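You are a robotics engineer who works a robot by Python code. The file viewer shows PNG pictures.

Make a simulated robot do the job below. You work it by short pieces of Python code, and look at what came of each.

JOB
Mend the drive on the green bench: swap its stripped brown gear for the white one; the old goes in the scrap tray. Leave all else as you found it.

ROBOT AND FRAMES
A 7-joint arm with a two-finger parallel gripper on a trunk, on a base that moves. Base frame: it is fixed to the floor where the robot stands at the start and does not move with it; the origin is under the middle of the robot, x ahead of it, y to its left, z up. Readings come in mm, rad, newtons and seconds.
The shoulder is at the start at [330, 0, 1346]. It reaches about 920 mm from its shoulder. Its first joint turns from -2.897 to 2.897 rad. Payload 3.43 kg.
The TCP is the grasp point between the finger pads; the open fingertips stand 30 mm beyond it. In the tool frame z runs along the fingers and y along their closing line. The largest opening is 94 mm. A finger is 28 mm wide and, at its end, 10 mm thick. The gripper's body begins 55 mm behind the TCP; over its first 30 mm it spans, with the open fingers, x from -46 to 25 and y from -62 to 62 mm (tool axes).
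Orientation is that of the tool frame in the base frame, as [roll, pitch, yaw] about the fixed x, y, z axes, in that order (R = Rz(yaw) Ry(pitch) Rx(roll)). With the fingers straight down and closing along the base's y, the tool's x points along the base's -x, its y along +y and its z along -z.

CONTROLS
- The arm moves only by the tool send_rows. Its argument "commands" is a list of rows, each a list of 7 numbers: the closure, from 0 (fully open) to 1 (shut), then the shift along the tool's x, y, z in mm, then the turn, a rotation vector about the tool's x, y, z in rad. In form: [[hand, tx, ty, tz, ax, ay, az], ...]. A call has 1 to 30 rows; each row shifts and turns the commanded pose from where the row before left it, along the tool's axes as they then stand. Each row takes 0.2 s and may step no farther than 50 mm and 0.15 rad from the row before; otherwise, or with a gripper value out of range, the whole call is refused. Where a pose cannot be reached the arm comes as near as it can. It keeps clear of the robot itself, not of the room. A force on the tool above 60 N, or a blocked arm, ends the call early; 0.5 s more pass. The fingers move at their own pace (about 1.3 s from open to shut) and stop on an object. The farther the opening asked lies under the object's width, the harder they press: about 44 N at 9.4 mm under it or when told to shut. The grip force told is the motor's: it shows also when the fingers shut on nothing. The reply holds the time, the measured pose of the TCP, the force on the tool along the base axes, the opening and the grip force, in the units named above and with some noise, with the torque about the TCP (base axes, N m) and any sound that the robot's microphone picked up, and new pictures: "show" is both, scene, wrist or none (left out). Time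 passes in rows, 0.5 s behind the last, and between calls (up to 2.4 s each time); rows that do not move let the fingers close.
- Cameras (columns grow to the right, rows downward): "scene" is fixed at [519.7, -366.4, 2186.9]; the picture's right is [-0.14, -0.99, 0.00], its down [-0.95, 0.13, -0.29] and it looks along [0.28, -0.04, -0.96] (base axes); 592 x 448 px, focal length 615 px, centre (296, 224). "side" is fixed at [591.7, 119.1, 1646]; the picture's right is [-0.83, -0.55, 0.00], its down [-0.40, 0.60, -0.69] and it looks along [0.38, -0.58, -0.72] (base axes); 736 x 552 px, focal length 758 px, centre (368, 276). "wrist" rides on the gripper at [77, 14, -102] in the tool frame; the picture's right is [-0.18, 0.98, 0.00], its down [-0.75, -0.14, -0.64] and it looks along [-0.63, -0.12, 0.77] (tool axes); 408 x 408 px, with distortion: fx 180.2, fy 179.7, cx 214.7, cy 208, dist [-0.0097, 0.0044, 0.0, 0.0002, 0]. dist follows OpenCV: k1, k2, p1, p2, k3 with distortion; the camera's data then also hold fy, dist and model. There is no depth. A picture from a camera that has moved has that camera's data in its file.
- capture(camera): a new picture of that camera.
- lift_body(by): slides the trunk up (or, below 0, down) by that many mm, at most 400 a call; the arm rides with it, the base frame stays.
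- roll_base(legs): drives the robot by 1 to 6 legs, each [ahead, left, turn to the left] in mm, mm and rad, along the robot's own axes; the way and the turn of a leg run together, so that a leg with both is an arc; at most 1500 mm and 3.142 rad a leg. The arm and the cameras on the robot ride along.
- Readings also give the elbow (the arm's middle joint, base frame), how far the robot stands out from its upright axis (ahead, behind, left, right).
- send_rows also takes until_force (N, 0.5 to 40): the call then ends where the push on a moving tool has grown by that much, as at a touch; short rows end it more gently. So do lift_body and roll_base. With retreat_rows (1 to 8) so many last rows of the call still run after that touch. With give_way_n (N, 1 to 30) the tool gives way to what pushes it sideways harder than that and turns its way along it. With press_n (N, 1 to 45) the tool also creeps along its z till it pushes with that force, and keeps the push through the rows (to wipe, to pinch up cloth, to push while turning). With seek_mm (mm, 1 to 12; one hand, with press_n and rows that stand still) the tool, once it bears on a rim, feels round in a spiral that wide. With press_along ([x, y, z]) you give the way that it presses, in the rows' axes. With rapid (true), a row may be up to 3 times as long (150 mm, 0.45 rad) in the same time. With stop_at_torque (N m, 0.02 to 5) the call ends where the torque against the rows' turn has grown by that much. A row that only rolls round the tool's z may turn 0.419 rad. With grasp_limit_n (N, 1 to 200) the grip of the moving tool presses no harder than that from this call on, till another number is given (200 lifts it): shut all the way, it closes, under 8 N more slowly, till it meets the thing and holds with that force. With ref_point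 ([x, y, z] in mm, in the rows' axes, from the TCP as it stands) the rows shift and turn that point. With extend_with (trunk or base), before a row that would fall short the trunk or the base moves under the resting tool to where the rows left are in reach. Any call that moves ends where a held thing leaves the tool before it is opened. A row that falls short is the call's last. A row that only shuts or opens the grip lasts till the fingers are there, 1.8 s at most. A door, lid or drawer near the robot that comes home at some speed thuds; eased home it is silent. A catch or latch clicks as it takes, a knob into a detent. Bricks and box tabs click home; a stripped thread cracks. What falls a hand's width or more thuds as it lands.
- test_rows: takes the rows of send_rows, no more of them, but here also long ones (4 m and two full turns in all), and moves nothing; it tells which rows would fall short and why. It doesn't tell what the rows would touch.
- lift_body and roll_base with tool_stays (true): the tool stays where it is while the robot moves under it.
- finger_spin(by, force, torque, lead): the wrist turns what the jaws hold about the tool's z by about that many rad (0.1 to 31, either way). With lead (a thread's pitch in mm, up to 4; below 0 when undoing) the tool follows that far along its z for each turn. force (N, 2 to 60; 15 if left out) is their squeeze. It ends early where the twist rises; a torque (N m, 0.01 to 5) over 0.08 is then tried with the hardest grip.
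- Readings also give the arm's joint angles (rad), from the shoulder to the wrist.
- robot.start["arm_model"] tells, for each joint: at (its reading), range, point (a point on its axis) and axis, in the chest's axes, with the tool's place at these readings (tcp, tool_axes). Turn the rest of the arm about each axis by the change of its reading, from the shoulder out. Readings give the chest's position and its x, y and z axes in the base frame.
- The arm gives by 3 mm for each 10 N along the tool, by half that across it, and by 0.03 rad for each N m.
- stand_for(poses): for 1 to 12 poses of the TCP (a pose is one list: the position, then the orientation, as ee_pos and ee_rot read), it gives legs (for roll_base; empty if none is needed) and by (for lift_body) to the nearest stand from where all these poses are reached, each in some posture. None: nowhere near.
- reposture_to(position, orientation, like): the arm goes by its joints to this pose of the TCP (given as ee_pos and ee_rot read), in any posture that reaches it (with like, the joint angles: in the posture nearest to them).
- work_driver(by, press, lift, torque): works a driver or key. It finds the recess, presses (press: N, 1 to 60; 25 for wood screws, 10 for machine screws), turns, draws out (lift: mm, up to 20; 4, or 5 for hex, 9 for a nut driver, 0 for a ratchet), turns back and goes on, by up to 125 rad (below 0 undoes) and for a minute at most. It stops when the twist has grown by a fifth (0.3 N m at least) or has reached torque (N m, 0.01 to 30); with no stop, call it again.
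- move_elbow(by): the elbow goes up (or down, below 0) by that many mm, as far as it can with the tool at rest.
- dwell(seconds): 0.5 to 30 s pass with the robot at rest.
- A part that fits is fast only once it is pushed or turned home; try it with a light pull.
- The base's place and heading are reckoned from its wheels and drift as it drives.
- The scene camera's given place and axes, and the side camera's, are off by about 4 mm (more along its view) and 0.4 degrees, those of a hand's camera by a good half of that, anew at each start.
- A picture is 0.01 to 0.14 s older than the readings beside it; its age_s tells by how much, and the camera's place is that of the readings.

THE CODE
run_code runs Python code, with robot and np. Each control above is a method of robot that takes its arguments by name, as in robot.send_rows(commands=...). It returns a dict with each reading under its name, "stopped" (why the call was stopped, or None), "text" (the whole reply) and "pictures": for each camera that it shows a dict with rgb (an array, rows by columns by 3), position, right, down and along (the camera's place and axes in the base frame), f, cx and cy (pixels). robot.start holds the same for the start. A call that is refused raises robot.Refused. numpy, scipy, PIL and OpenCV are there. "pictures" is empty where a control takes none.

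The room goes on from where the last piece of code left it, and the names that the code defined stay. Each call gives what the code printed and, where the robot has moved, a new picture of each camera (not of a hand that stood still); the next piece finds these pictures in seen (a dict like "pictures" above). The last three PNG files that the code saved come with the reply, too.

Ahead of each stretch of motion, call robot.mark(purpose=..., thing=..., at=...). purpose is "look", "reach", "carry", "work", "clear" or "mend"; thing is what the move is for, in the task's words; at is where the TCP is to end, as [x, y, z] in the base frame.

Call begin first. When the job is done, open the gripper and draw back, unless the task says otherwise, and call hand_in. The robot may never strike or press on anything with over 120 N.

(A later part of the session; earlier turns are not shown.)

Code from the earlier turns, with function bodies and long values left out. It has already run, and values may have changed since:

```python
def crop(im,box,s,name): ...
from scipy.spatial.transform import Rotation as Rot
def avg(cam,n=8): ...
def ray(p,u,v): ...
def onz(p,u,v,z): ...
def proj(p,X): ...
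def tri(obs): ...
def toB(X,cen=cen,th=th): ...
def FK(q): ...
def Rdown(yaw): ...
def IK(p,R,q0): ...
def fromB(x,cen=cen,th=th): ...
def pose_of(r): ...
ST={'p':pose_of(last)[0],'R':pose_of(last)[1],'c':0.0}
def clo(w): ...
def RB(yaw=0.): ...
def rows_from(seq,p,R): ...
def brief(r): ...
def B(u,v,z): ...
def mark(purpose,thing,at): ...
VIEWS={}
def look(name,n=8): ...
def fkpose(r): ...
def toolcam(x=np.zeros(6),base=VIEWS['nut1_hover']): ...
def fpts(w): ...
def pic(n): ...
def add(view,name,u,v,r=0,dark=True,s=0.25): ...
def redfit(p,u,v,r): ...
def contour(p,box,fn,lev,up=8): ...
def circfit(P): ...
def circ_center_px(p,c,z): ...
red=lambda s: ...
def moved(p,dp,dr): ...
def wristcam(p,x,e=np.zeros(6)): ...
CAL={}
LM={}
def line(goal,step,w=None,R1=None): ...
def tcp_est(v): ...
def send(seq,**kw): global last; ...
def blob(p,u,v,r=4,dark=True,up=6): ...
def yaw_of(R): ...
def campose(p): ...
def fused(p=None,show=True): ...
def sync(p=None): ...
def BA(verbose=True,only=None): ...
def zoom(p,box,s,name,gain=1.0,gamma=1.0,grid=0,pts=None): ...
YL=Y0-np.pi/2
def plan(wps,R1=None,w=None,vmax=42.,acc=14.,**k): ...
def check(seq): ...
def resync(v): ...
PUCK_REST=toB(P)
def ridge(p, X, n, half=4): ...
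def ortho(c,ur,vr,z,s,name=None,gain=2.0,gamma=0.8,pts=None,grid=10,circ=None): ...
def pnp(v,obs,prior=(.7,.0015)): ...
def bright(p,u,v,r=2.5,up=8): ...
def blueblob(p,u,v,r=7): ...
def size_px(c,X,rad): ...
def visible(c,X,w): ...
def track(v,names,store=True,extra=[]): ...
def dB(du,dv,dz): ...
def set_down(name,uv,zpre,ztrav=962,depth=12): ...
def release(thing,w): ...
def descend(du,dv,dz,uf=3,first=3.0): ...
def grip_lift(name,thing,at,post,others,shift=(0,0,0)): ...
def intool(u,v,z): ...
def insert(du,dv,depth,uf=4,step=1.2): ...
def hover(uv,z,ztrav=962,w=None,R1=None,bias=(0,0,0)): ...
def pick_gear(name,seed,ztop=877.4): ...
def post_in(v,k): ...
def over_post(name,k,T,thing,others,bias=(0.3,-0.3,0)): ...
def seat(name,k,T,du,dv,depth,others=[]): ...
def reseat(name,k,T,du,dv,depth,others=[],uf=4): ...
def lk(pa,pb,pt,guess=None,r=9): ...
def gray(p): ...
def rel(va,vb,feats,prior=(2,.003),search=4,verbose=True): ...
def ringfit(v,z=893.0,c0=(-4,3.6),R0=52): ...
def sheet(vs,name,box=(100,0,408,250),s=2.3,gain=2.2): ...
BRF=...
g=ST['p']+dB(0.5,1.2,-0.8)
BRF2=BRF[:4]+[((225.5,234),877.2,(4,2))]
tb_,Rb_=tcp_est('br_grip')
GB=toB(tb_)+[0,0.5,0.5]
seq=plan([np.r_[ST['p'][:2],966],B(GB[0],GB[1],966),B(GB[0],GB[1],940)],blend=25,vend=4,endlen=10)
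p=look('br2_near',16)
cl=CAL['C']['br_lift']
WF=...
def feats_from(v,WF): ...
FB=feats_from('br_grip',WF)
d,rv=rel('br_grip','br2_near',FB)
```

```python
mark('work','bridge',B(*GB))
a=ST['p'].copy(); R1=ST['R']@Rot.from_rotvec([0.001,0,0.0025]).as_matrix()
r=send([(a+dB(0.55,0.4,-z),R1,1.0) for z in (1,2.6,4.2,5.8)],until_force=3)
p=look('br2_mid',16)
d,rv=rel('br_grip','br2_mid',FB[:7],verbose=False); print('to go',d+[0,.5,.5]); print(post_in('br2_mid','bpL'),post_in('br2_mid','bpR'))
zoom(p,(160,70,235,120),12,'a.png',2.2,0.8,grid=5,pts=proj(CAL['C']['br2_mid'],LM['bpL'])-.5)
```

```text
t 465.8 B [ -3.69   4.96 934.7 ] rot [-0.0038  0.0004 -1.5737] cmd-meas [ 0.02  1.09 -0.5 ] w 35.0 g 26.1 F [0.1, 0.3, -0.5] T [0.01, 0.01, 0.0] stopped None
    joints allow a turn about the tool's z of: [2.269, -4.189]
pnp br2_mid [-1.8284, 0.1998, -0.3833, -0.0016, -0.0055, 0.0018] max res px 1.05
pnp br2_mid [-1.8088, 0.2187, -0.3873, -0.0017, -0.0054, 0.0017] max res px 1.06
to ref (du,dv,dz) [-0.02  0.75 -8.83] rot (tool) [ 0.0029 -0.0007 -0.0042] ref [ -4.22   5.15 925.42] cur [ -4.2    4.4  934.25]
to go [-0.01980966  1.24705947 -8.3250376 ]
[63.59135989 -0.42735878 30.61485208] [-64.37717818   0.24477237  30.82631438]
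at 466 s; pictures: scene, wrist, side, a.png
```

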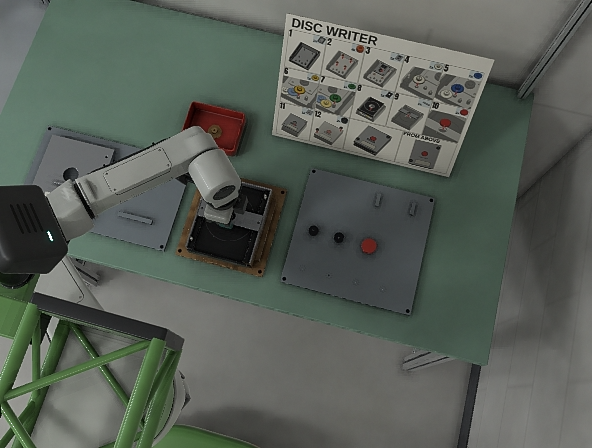

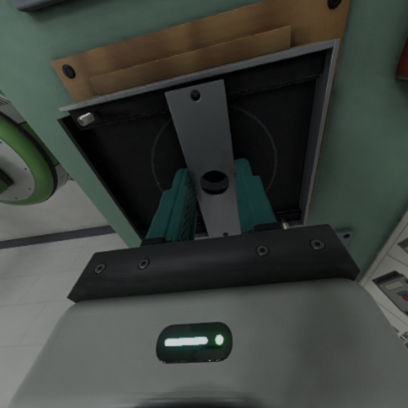

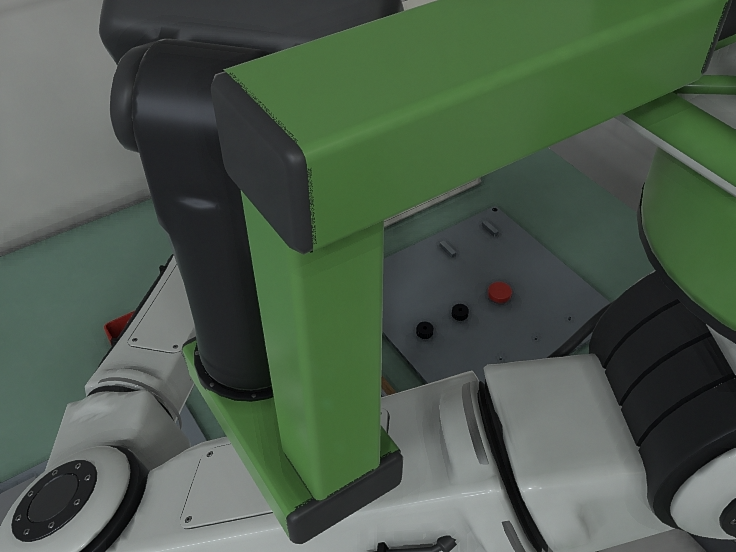

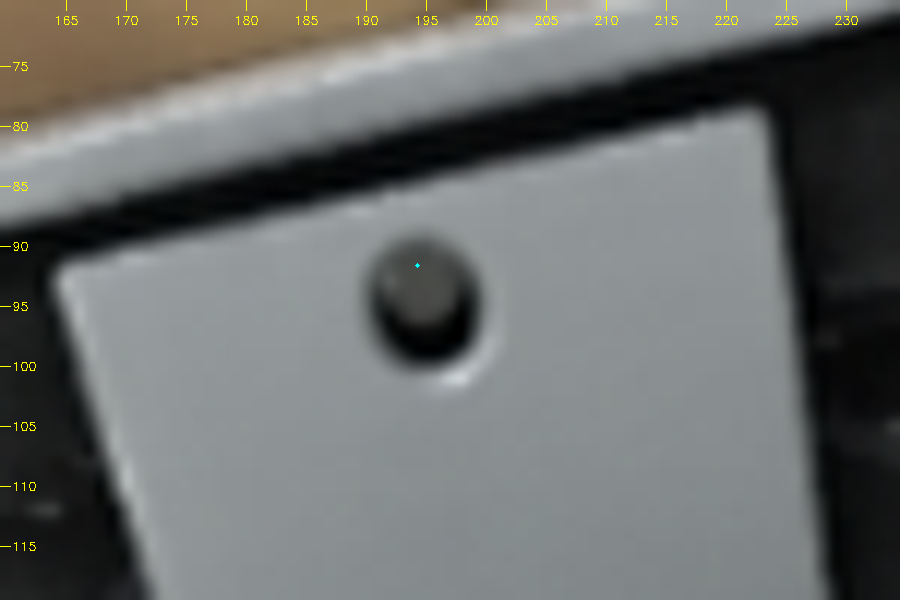

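```python
a=ST['p'].copy(); R1=ST['R']@Rot.from_rotvec([0,0,-0.002]).as_matrix()
seq=[(a+dB(0,1.15,-z),R1,1.0) for z in np.r_[0.1,0.6,np.arange(1.6,11.5,1.1)]]
r=send(seq,until_force=3.5)
p=look('br2_in',16)
d,rv=rel('br_grip','br2_in',FB[:7],verbose=False); print('to go',d+[0,.5,.5]); print(post_in('br2_in','bpL'),post_in('br2_in','bpR'))
sheet(['br_grip','br2_in'],'a.png',box=(150,60,270,245),s=5)
```

```text
t 467.8 B [ -4.89   7.28 931.2 ] rot [-0.0058 -0.0005 -1.5727] cmd-meas [ 1.21 -0.08  0.  ] w 35.0 g 25.7 F [-1.2, -0.4, -0.6] T [0.02, -0.01, 0.1] stopped stopped in row 8: the force on the tool changed by as much as was asked; the commanded pose now lies on the row's line, as far along as the tool got
    joints allow a turn about the tool's z of: [2.269, -4.189]
    stopped in row 8: the force on the tool changed by as much as was asked; the commanded pose now lies on the row's line, as far along as the tool got
pnp br2_in [-2.1704, -0.874, 0.8035, -0.0008, -0.0055, 0.001] max res px 1.05
pnp br2_in [-2.1549, -0.8547, 0.8022, -0.0009, -0.0055, 0.001] max res px 1.06
to ref (du,dv,dz) [-0.05 -1.09 -4.85] rot (tool) [ 0.0017  0.0008 -0.0032] ref [ -4.22   5.15 925.42] cur [ -4.18   6.24 930.27]
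to go [-0.04517974 -0.5949219  -4.34961195]
[61.79090862 -0.33619739 26.54958765] [-66.19036717   0.21061082  26.95236408]
at 468 s; pictures: scene, wrist, side, a.png
```

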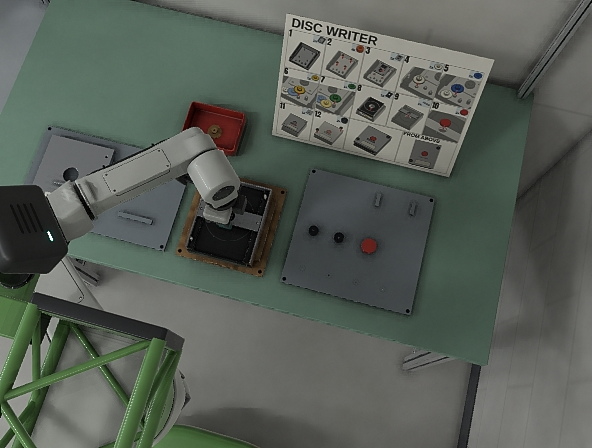

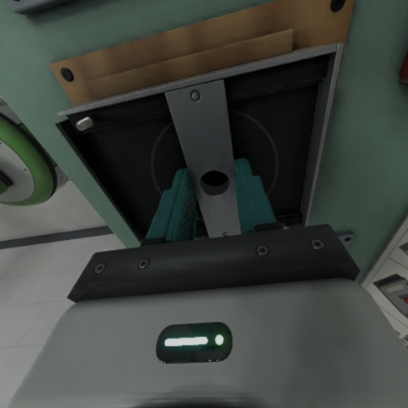

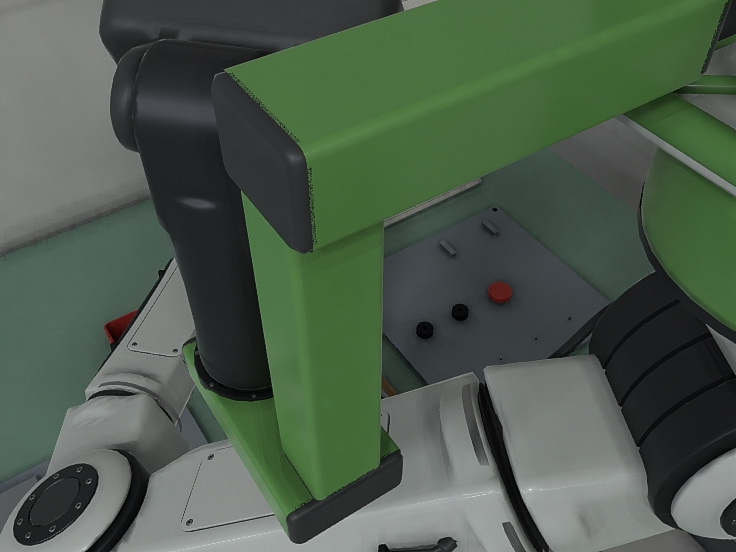

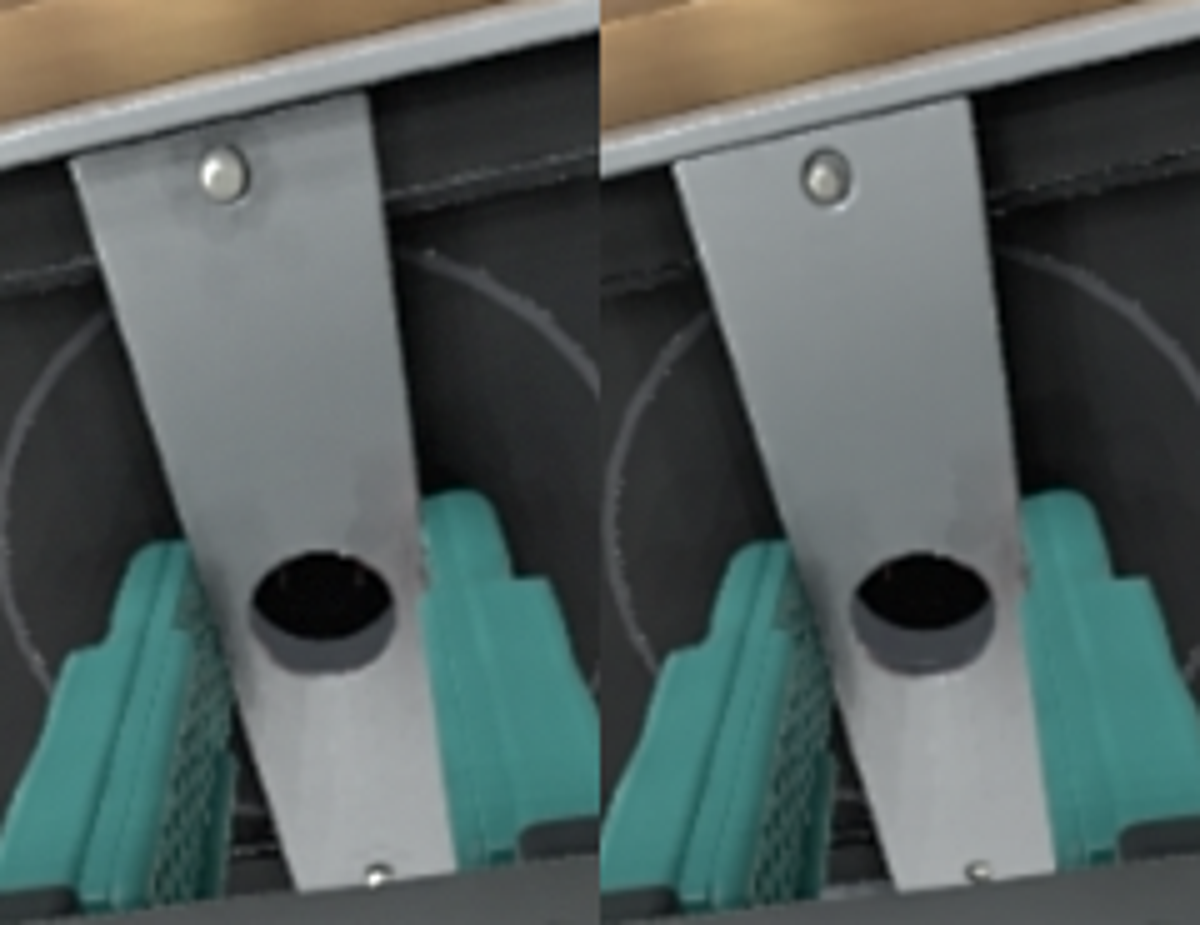

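```python
a=ST['p'].copy(); R1=ST['R']@Rot.from_rotvec([0,0,-0.0015]).as_matrix()
seq=[(a+dB(0,-0.6,-z),R1,1.0) for z in np.r_[0,0.6,np.arange(1.5,7.5,0.95)]]
r=send(seq,until_force=4.5)
p=look('br2_in',16)
d,rv=rel('br_grip','br2_in',FB[:7],verbose=False); print('to go',d+[0,.5,.5]); print(post_in('br2_in','bpL'),post_in('br2_in','bpR'))
sheet(['br_grip','br2_in'],'a.png',box=(150,60,270,245),s=5)
```

```text
t 470.3 B [ -3.64   6.39 927.9 ] rot [-0.0021  0.0022 -1.5707] cmd-meas [-0.03  0.21  0.  ] w 35.0 g 26.1 F [-0.7, -0.8, 2.6] T [-0.01, -0.03, 0.04] stopped stopped in row 9: the force on the tool changed by as much as was asked; the commanded pose now lies on the row's line, as far along as the tool got
    joints allow a turn about the tool's z of: [2.269, -4.189]
    stopped in row 9: the force on the tool changed by as much as was asked; the commanded pose now lies on the row's line, as far along as the tool got
pnp br2_in [-1.9673, 1.0107, 0.371, -0.0008, -0.0048, -0.0009] max res px 1.05
pnp br2_in [-2.012, 1.004, 0.3795, -0.0007, -0.0051, -0.0009] max res px 1.08
to ref (du,dv,dz) [-0.04 -1.06 -0.74] rot (tool) [ 0.0014 -0.0017 -0.0021] ref [ -4.22   5.15 925.42] cur [ -4.18   6.2  926.16]
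to go [-0.04265738 -0.55629728 -0.23806148]
[61.75639427 -0.25125808 22.58995081] [-66.21486872   0.16085425  22.67775614]
at 470 s; pictures: scene, wrist, side, a.png
```

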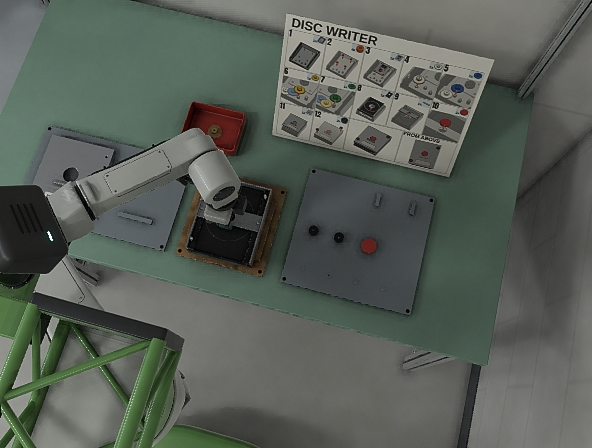

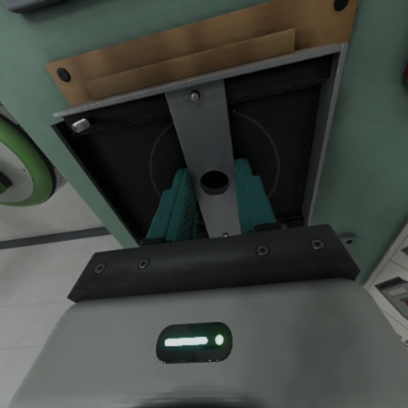

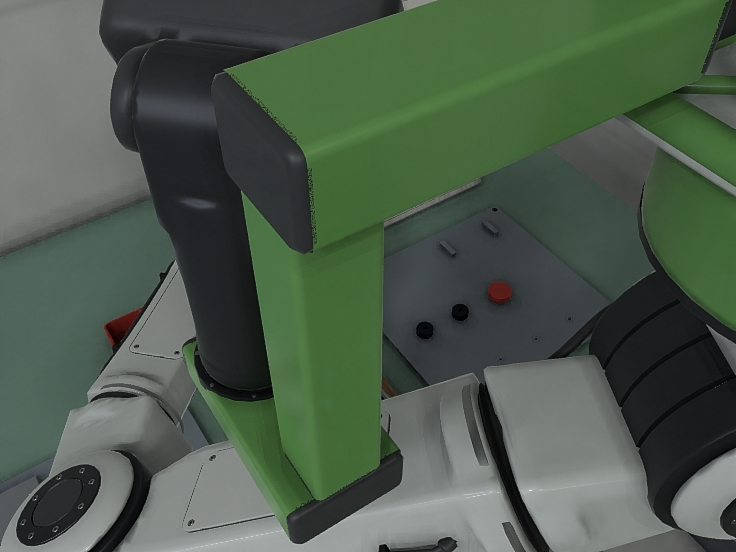

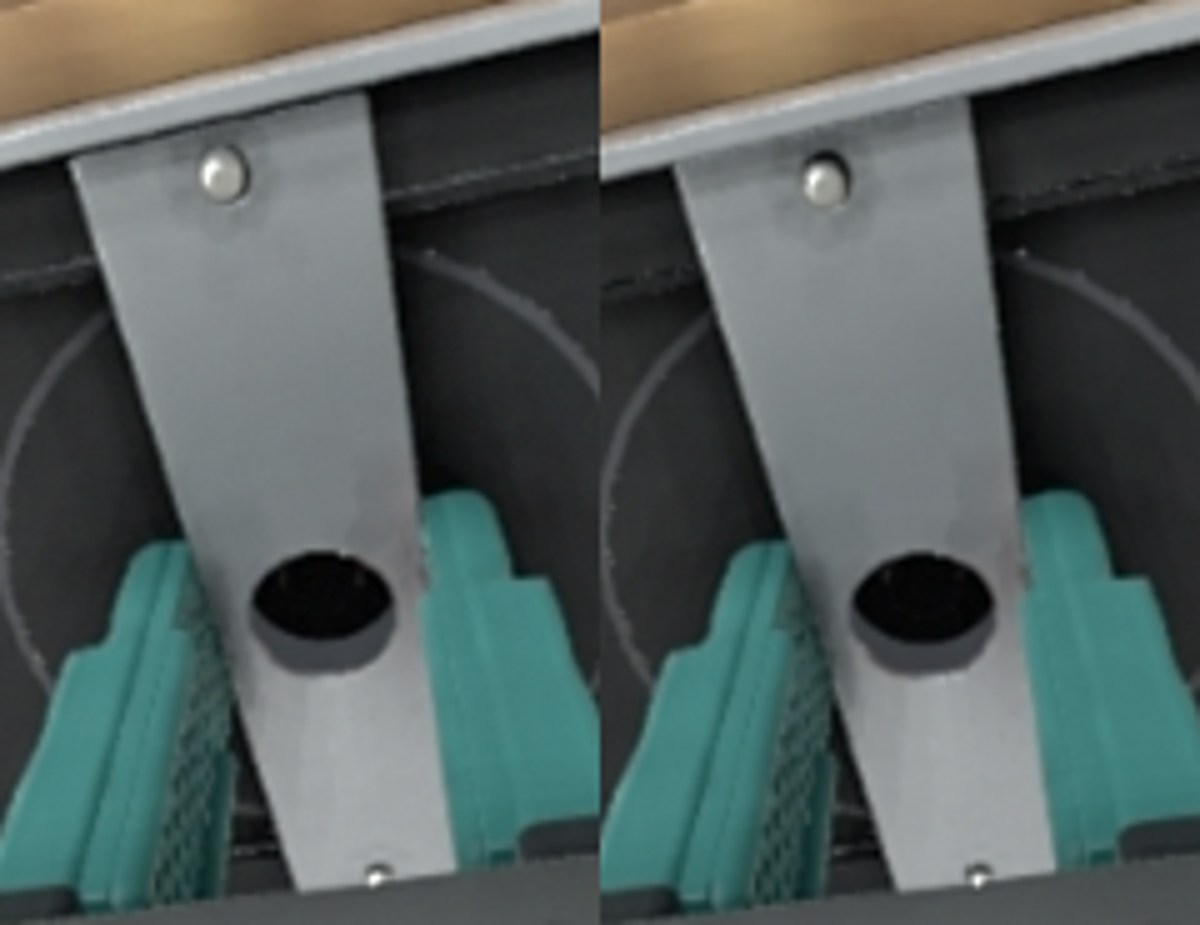

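```python
g=ST['p']+dB(0,-0.6,0.4)
r=send([(g,ST['R'],1.0),(g,ST['R'],1.0)])
release('bridge',43)
p=look('br2_rel',12); d,rv=rel('br_grip','br2_rel',FB[:7],verbose=False)
c=CAL['C']['br2_rel']; q=blob(p,214.3,182,17); print('bridge hole',toB(onz(c,q[0]+.5,q[1]+.5,900)).round(2))
sheet(['br_grip','br2_rel'],'a.png',box=(150,60,270,245),s=5)
t,Rt=tcp_est('br2_rel'); ST['p']=t+[0,0,0.6]
print([v for v in VIEWS if v.startswith('puck')],[v for v in CAL['C'] if v.startswith('puck')],PUCK_REST)
mark('reach','red clamp',B(*PUCK_REST))
hover(PUCK_REST[:2],915,ztrav=962,w=43,R1=RB(YL))
p=look('puck2_low',12); fused(p)
sheet([v for v in VIEWS if v.startswith('puck')],'b.png')
```

```text
t 470.8 B [ -3.68   6.48 928.2 ] rot [-0.003   0.0043 -1.5707] cmd-meas [ 0.01 -0.48  0.1 ] w 35.0 g 25.9 F [-1.1, -1.3, -1.3] T [-0.04, -0.01, 0.02] stopped None
    joints allow a turn about the tool's z of: [2.269, -4.189]
t 471.6 B [ -3.41   6.6  927.9 ] rot [-0.003   0.0043 -1.5707] cmd-meas [-0.27 -0.6   0.4 ] w 43.1 g 0.1 F [-0.4, -0.1, 0.3] T [-0.01, 0.03, 0.0] stopped None
    mean force: [-0.53, -0.3, -0.22]
    joints allow a turn about the tool's z of: [2.269, -4.189]
pnp br2_rel [-2.0868, 0.9778, 0.4132, -0.0008, -0.0051, -0.0008] max res px 1.08
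pnp br2_rel [-2.142, 0.9738, 0.4176, -0.0008, -0.0054, -0.0008] max res px 1.1
to ref (du,dv,dz) [-0.26 -1.2  -0.74] rot (tool) [ 0.0004 -0.0011 -0.002 ] ref [ -4.22   5.15 925.42] cur [ -3.96   6.35 926.16]
bridge hole [ -3.97   4.98 900.  ]
['puck_low', 'puck_grip', 'puck_lift', 'puck_over', 'puck_down'] ['puck_down', 'puck_grip', 'puck_lift', 'puck_low'] [  16.84889198 -304.73649408  902.74967015]
14 every row is in reach
t 474.8 B [  17.25 -303.42  916.1 ] rot [-0.003   0.0043 -1.5707] cmd-meas [-0.4  -1.31 -1.1 ] w 43.1 g 0.0 F [-0.4, -0.3, -0.1] T [-0.03, -0.05, 0.03] stopped None
    joints allow a turn about the tool's z of: [2.618, -3.84]
   cam [  17.72 -304.71  914.46] [-0.0011  0.0042 -0.    ] yaw -1.5707
   ee [  17.25 -303.42  916.1 ] [0.0009 0.0046 0.    ] yaw -1.5707
   fk [  17.68 -302.94  915.33] [ 0.0008  0.0044 -0.0003] yaw -1.5707
   cmd [  16.85 -304.74  915.  ] [0.     0.     0.0039] yaw -1.5707
at 475 s; pictures: scene, wrist, side, a.png, b.png
```

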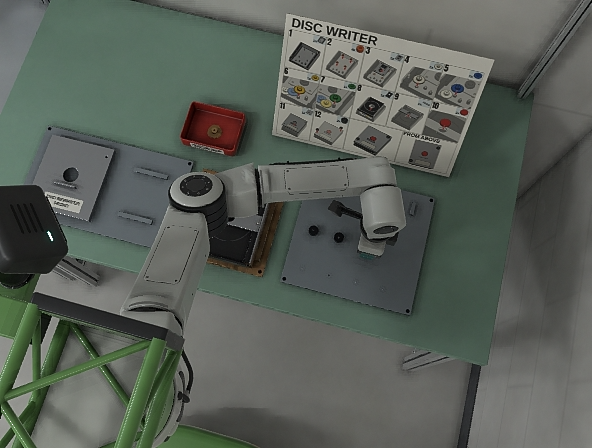

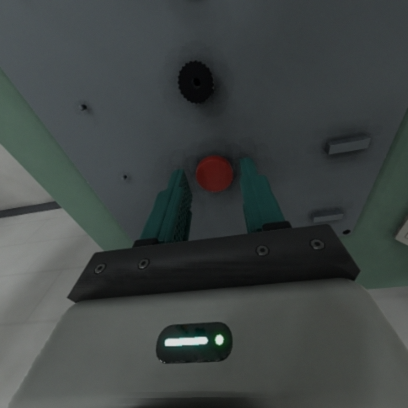

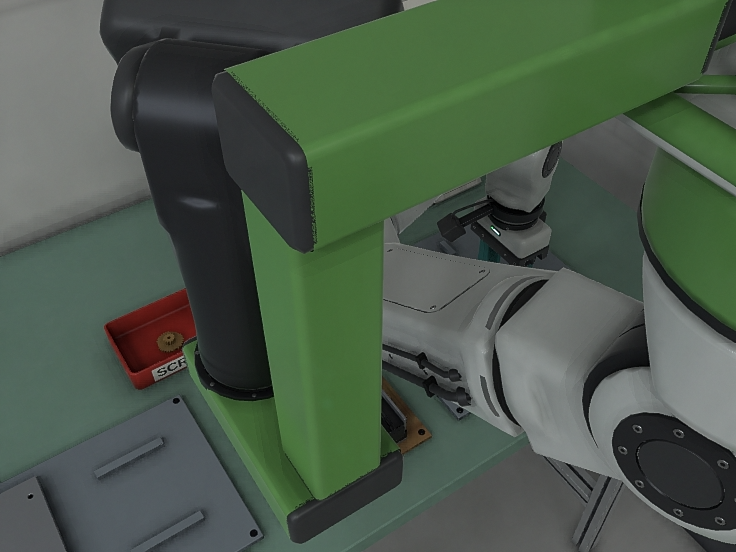

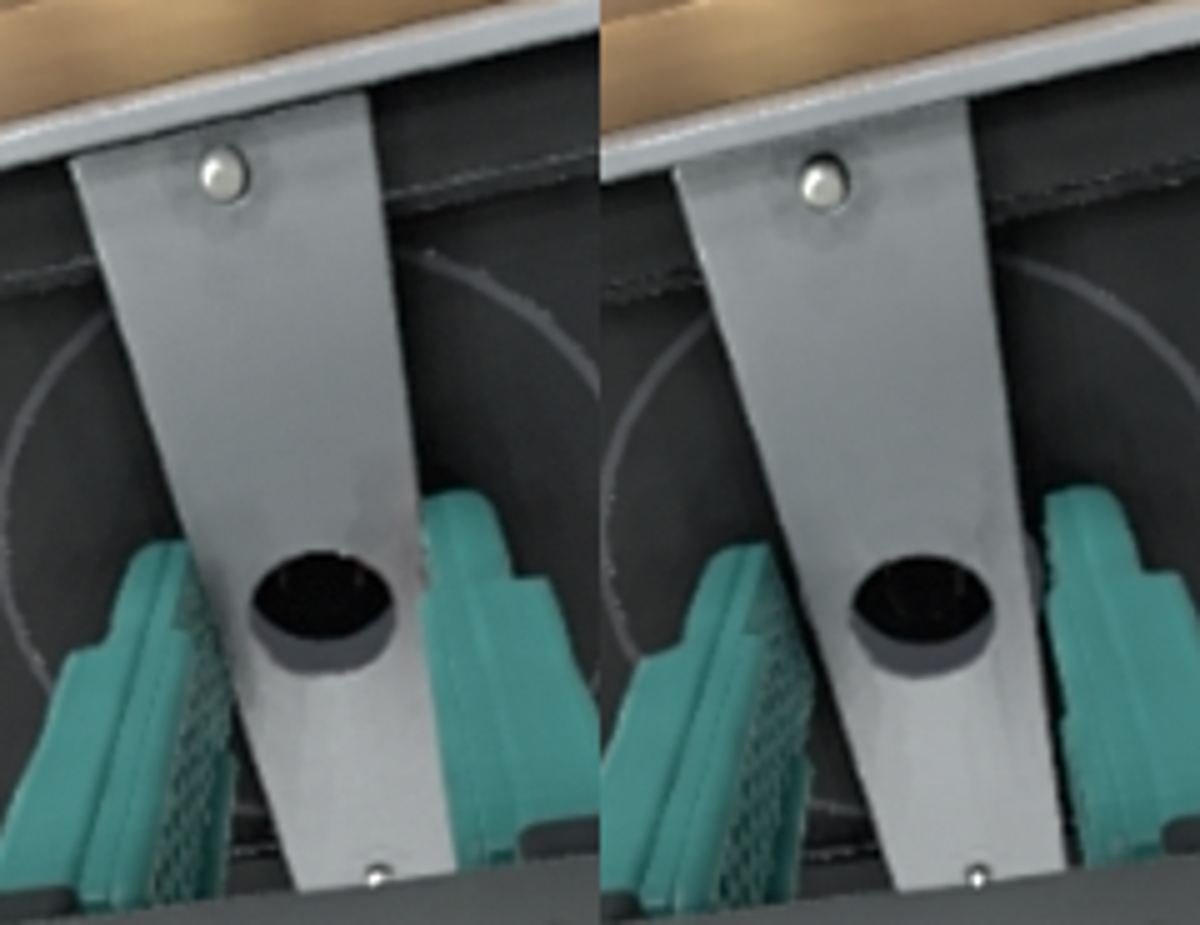

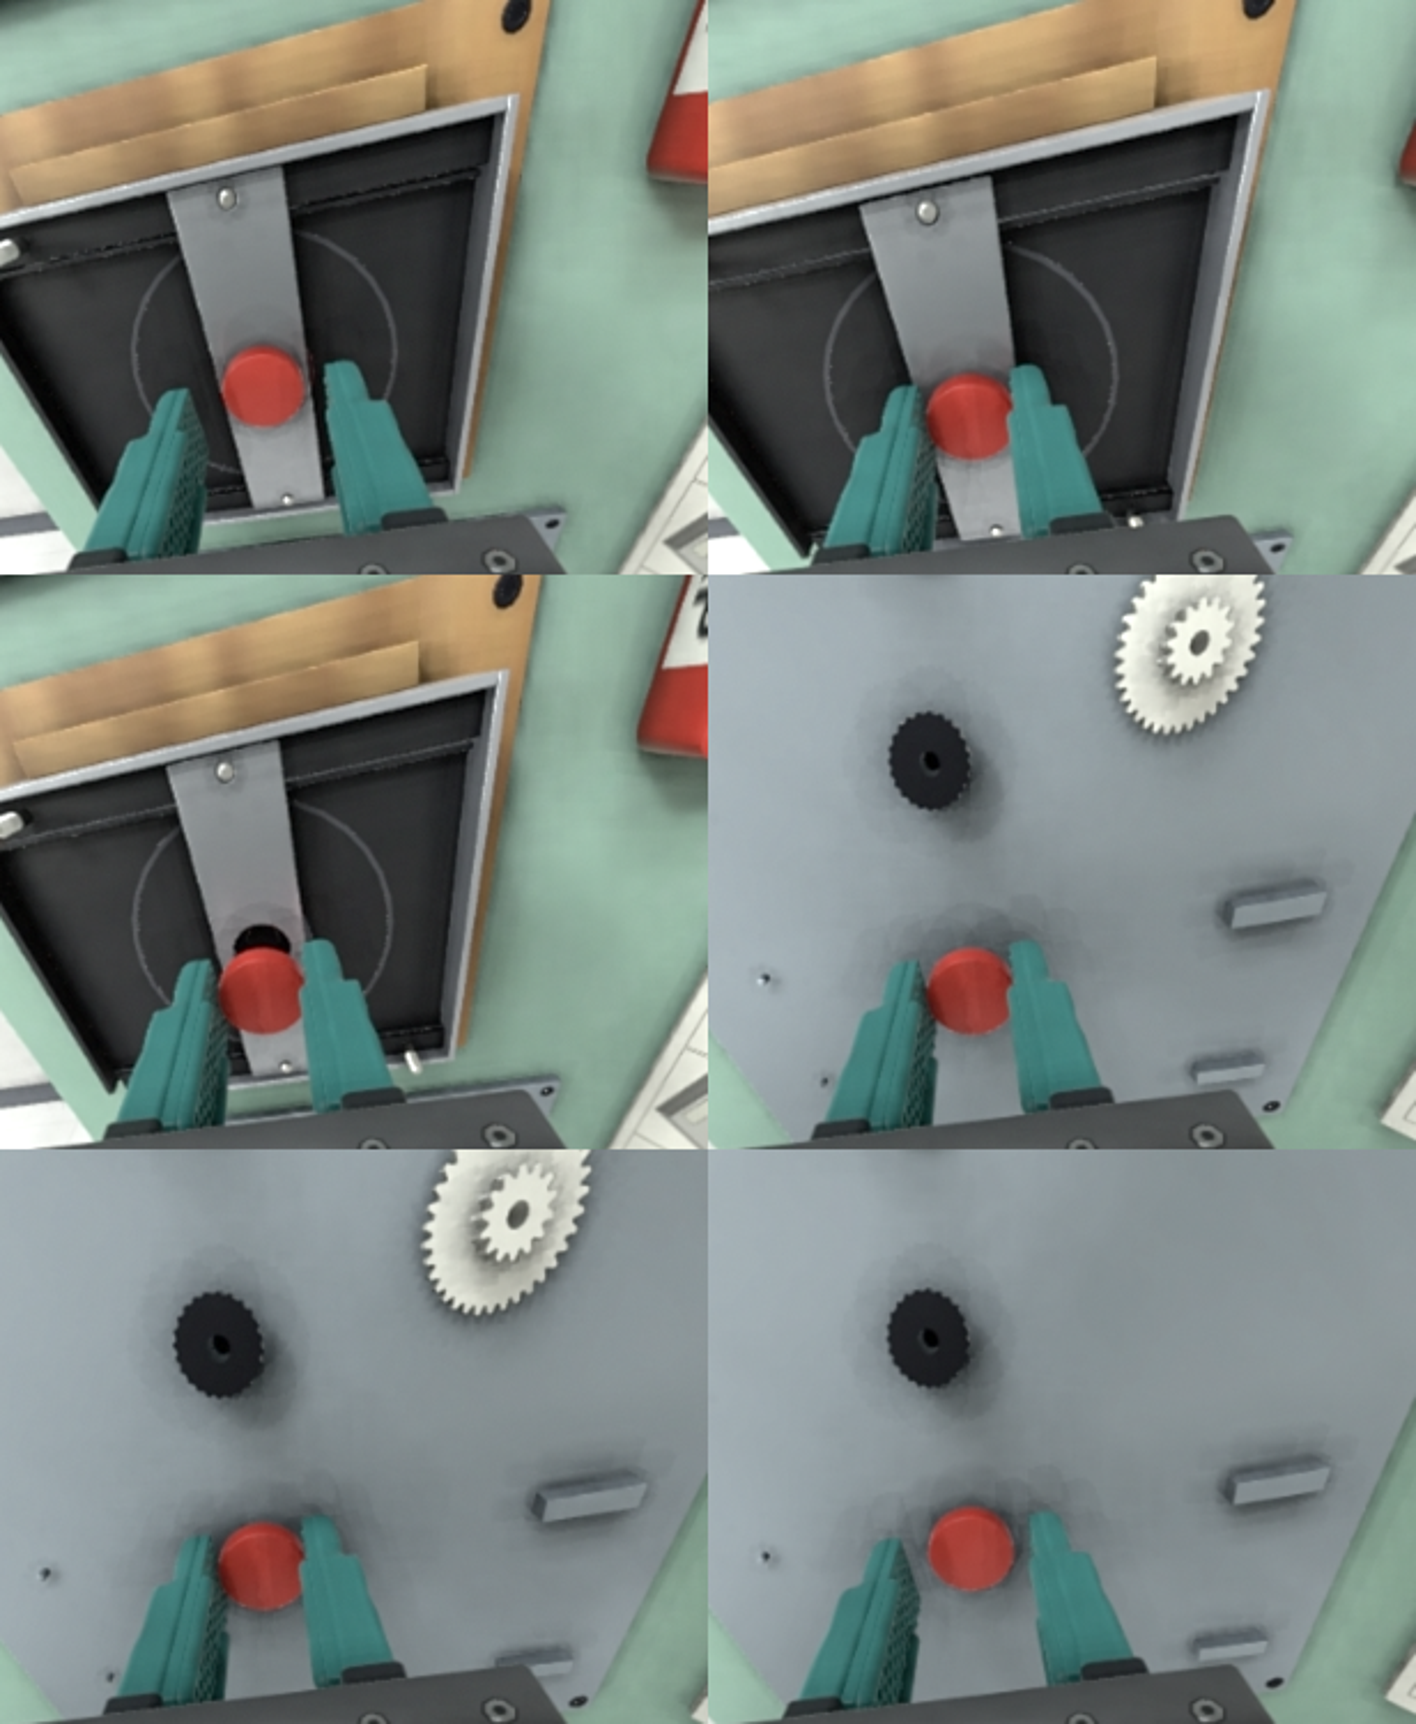

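```python
PKF=[((195.5,85),880,(22,26)),((356,151),874,(27,12)),((119.5,184.5),870,6),((351.5,240),867.5,(6,5)),((214.5,168),879,(14,9)),((76,112),870,8)]
zoom(VIEWS['puck_down'],(40,0,408,250),3,'a.png',2.2,0.8,grid=20,pts=[f[0] for f in PKF])
d,rv=rel('puck_down','puck2_low',PKF)
assert np.abs(d[:2]).max()<3 and -15<d[2]<-9
a=ST['p'].copy(); c0=ST['c']
seq=[(a+dB(d[0]*.6*f,d[1]*.6*f,d[2]*z),ST['R'],c0+(clo(39)-c0)*g) for f,z,g in [(.6,.12,0),(1,.32,0),(1,.55,.3),(1,.78,.7),(1,1,1)]]
r=send(seq,until_force=3)
p=look('puck2_pre',12); d,rv=rel('puck_down','puck2_pre',PKF)
```

```text
pnp puck2_low [-0.4251, -0.3256, 0.6543, 0.0004, 0.0012, -0.0006] max res px 0.7
pnp puck2_low [-0.428, -0.3275, 0.6445, 0.0003, 0.0011, -0.0006] max res px 0.7
[((195.5, 85), [0.05, -0.06], np.float64(0.06)), ((356, 151), [-0.06, -0.19], np.float64(0.16)), ((119.5, 184.5), [0.21, -0.19], np.float64(0.21)), ((351.5, 240), [0.05, 0.05], np.float64(0.14)), ((214.5, 168), [-0.13, 0.7], np.float64(0.48)), ((76, 112), [-0.09, -0.04], np.float64(0.13))]
to ref (du,dv,dz) [ -0.36   0.32 -12.2 ] rot (tool) [-0.0027  0.0021 -0.0043] ref [  16.93 -304.86  902.93] cur [  17.29 -305.18  915.13]
t 476.3 B [  17.63 -305.11  903.3 ] rot [ 0.0004  0.0021 -1.5707] cmd-meas [-0.99  0.56 -0.5 ] w 39.0 g 0.1 F [0.5, 0.1, -1.0] T [-0.02, 0.02, 0.01] stopped None
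    joints allow a turn about the tool's z of: [2.618, -3.84]
pnp puck2_pre [-1.2736, 0.4661, 0.208, 0.0005, 0.0, 0.0005] max res px 0.59
pnp puck2_pre [-1.2927, 0.4714, 0.1918, 0.0005, -0.0, 0.0005] max res px 0.59
[((195.5, 85), [-0.06, 0.02], np.float64(0.07)), ((356, 151), [-0.11, -0.04], np.float64(0.15)), ((119.5, 184.5), [-0.03, -0.24], np.float64(0.13)), ((351.5, 240), [0.03, 0.16], np.float64(0.1)), ((214.5, 168), [0.6, -0.06], np.float64(0.38)), ((76, 112), [-0.13, 0.13], np.float64(0.12))]
to ref (du,dv,dz) [-0.35  0.67 -0.05] rot (tool) [ 0.0036 -0.0019 -0.0032] ref [  16.93 -304.86  902.93] cur [  17.28 -305.53  902.98]
at 476 s; pictures: scene, wrist, side, a.png
```

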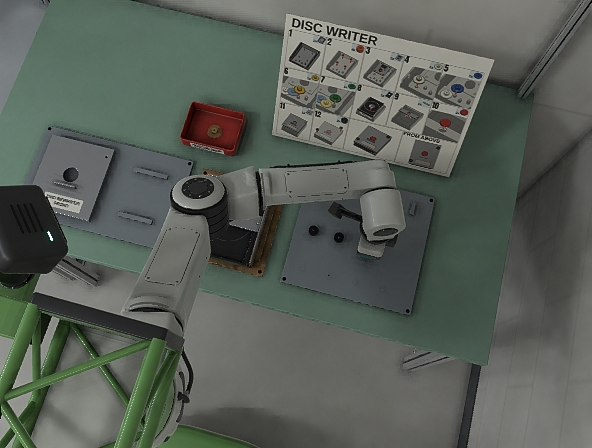

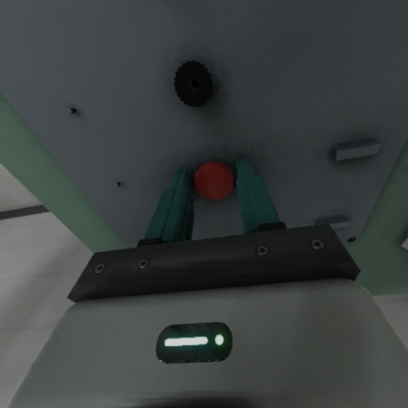

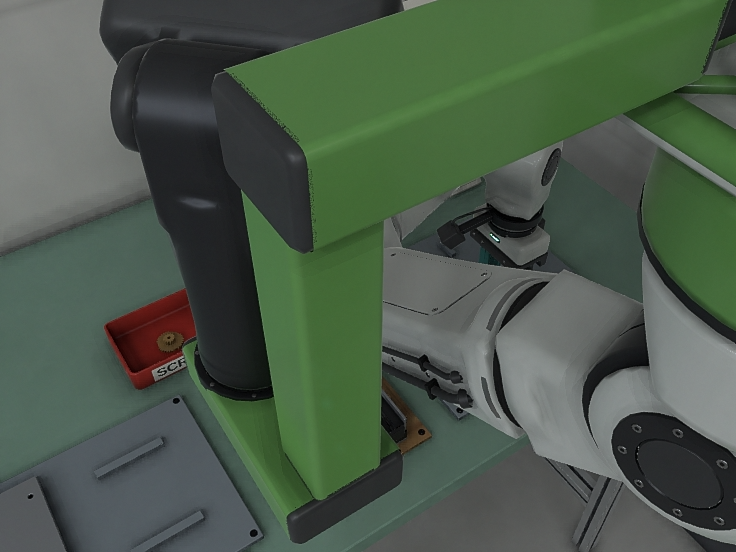

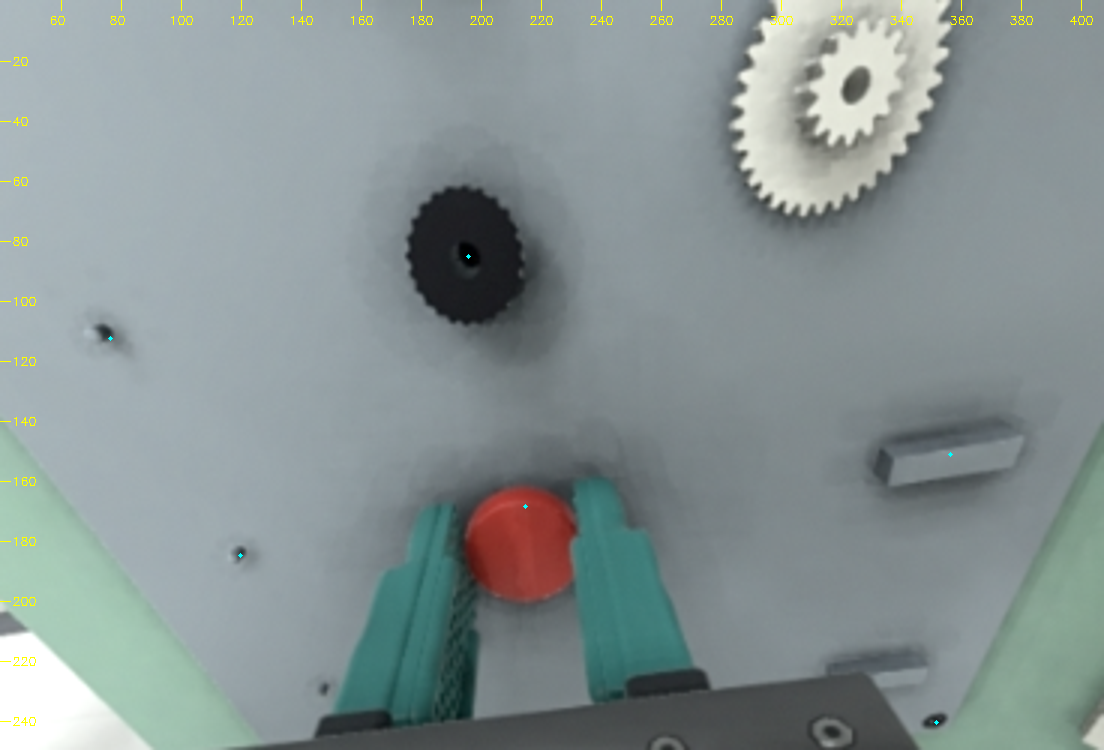

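```python
r=send([(ST['p'],ST['R'],1.0)],grasp_limit_n=20)
p=look('puck2_grip',16); d,rv=rel('puck_down','puck2_grip',[PKF[i] for i in (0,1,2,3,5)],verbose=False)
def redc(v):
    im=np.asarray(VIEWS[v]['rgb'],float); rr=im[...,0]-(im[...,1]+im[...,2])/2
    col=rr[150:212,208:221].mean(1); ys=np.arange(150,212); hi=np.median(col[(ys>172)&(ys<190)])
    lo1=col[5:9].mean(); lo2=col[-7:-3].mean()
    top=np.interp((hi+lo1)/2,col[8:18],ys[8:18]); bot=np.interp(-(hi+lo2)/2,-col[44:56],ys[44:56])
    return round(top,2),round(bot,2)
for v in ('puck_grip','puck_lift','puck_over','puck_down','puck2_grip'): print(v,redc(v))
assert 29<r['width']<32
tp,Rp=tcp_est('puck_grip'); print(toB(tp))
FP=feats_from('puck_grip',WF[:7])+[((195.5,92.5),902,7),((225.5,231),902,(4,3))]
rel('br_grip','puck_grip',FB[:7],verbose=False); tp,Rp=tcp_est('puck_grip')
sheet(['puck_grip','puck_lift','puck_down','puck2_grip'],'a.png',box=(170,140,260,245),s=6)
```

```text
t 477.6 B [  17.43 -305.41  903.2 ] rot [ 0.0004  0.0021 -1.5707] cmd-meas [-0.79  0.86 -0.4 ] w 30.9 g 17.1 F [-0.4, 0.3, 0.2] T [-0.02, 0.0, -0.02] stopped None
    mean force: [0.12, -0.21, 0.13]
    joints allow a turn about the tool's z of: [2.618, -3.84]
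pnp puck2_grip [-1.0795, 0.3516, 0.1817, 0.0009, 0.001, -0.0] max res px 0.27
pnp puck2_grip [-1.0832, 0.353, 0.1615, 0.0008, 0.001, -0.0] max res px 0.27
to ref (du,dv,dz) [-0.23  0.94  0.06] rot (tool) [ 0.0017 -0.0019 -0.004 ] ref [  16.93 -304.86  902.93] cur [  17.16 -305.81  902.87]
puck_grip (np.float64(162.65), np.float64(199.07))
puck_lift (np.float64(161.74), np.float64(198.98))
puck_over (np.float64(162.09), np.float64(199.09))
puck_down (np.float64(162.34), np.float64(199.22))
puck2_grip (np.float64(161.79), np.float64(198.92))
[ -3.97078349   4.12315835 931.52307824]
pnp puck_grip [-0.109, 0.7861, -0.6993, -0.0015, 0.0003, -0.0001] max res px 0.11
pnp puck_grip [-0.1005, 0.7855, -0.7051, -0.0015, 0.0003, -0.0001] max res px 0.11
to ref (du,dv,dz) [ 0.2   0.86 -5.56] rot (tool) [-0.0024  0.0015  0.0026] ref [ -4.22   5.15 925.42] cur [ -4.42   4.29 930.98]
at 478 s; pictures: scene, wrist, side, a.png
```

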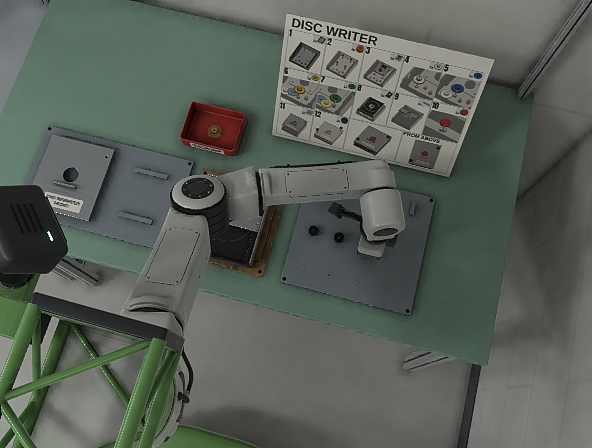

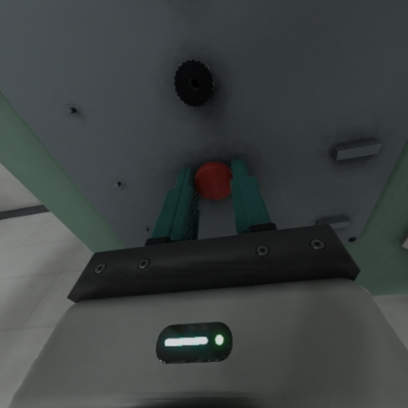

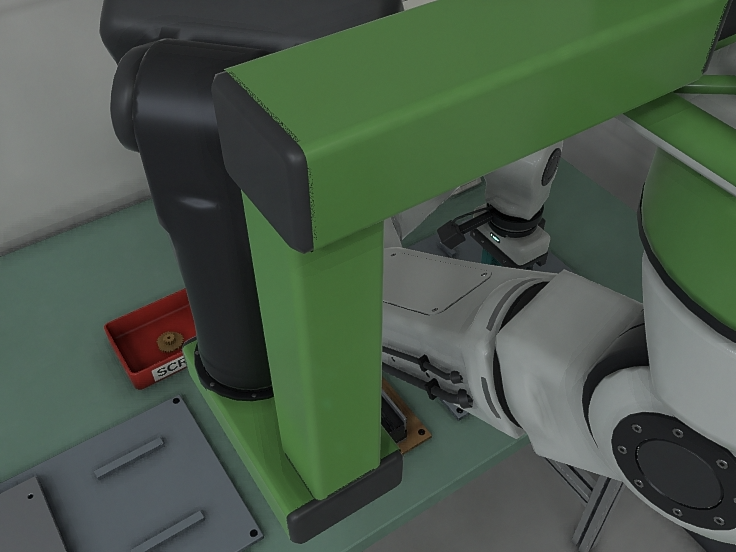

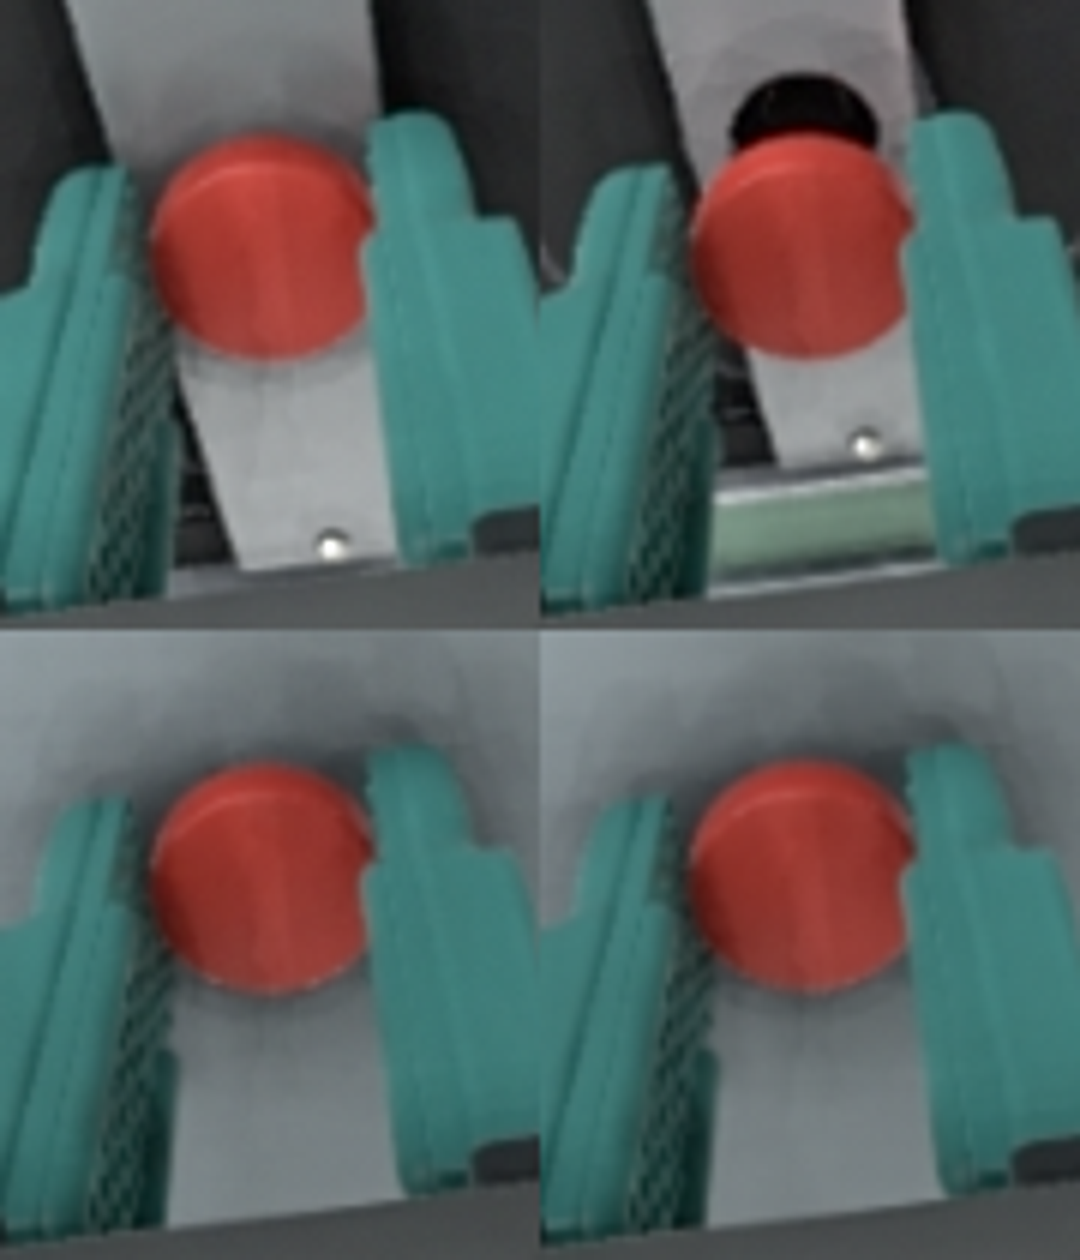

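```python
GP=np.array([-4.3,4.15,931.0])
ST['p']=B(17.0,-305.2,902.9)
mark('carry','red clamp',B(*GP))
seq=plan([np.r_[ST['p'][:2],966],B(GP[0],GP[1],966),B(GP[0],GP[1],939.5)],blend=25,vend=4,endlen=10)
check(seq); r=send(seq)
p=look('puck2_near',16)
FP=feats_from('puck_grip',WF[:7])+[((195.5,92.5),902,7),((225.3,231),902,(4,3))]
d,rv=rel('puck_grip','puck2_near',FP); t,Rt=tcp_est('puck2_near'); print('to go',(GP-toB(t)).round(2), redc('puck2_near'))
```

```text
15 every row is in reach
t 480.9 B [ -5.13   4.25 940.5 ] rot [ 0.0004  0.0021 -1.5707] cmd-meas [ 0.83 -0.1  -1.  ] w 30.9 g 16.8 F [0.0, -0.1, -0.9] T [-0.01, 0.05, -0.03] stopped None
    joints allow a turn about the tool's z of: [2.269, -4.189]
pnp puck2_near [-1.6175, 1.3058, -1.2236, -0.0015, -0.0062, -0.0] max res px 0.9
pnp puck2_near [-1.6089, 1.3221, -1.2131, -0.0016, -0.0062, -0.0] max res px 0.93
[((np.float64(67.1), np.float64(69.4)), [-0.18, 0.12], np.float64(0.06)), ((np.float64(340.6), np.float64(3.5)), [-0.27, -0.11], np.float64(0.06)), ((np.float64(336.4), np.float64(45.5)), [0.92, 0.03], np.float64(0.11)), ((np.float64(291.6), np.float64(28.1)), [-0.75, -0.07], np.float64(0.14)), ((np.float64(347.4), np.float64(238.0)), [-0.26, 0.43], np.float64(0.17)), ((np.float64(80.1), np.float64(119.7)), [0.51, 0.03], np.float64(0.14)), ((np.float64(60.7), np.float64(108.9)), [-0.19, -0.18], np.float64(0.27)), ((195.5, 92.5), [0.09, 0.19], np.float64(0.56)), ((225.3, 231), [0.31, -0.25], np.float64(0.44))]
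to ref (du,dv,dz) [ 0.53  0.34 -8.62] rot (tool) [ 0.0075 -0.0048 -0.0048] ref [ -4.42   4.29 930.98] cur [ -4.95   3.95 939.6 ]
to go [ 0.65  0.2  -8.6 ] (np.float64(161.4), np.float64(198.8))
at 481 s; pictures: scene, wrist, side
```

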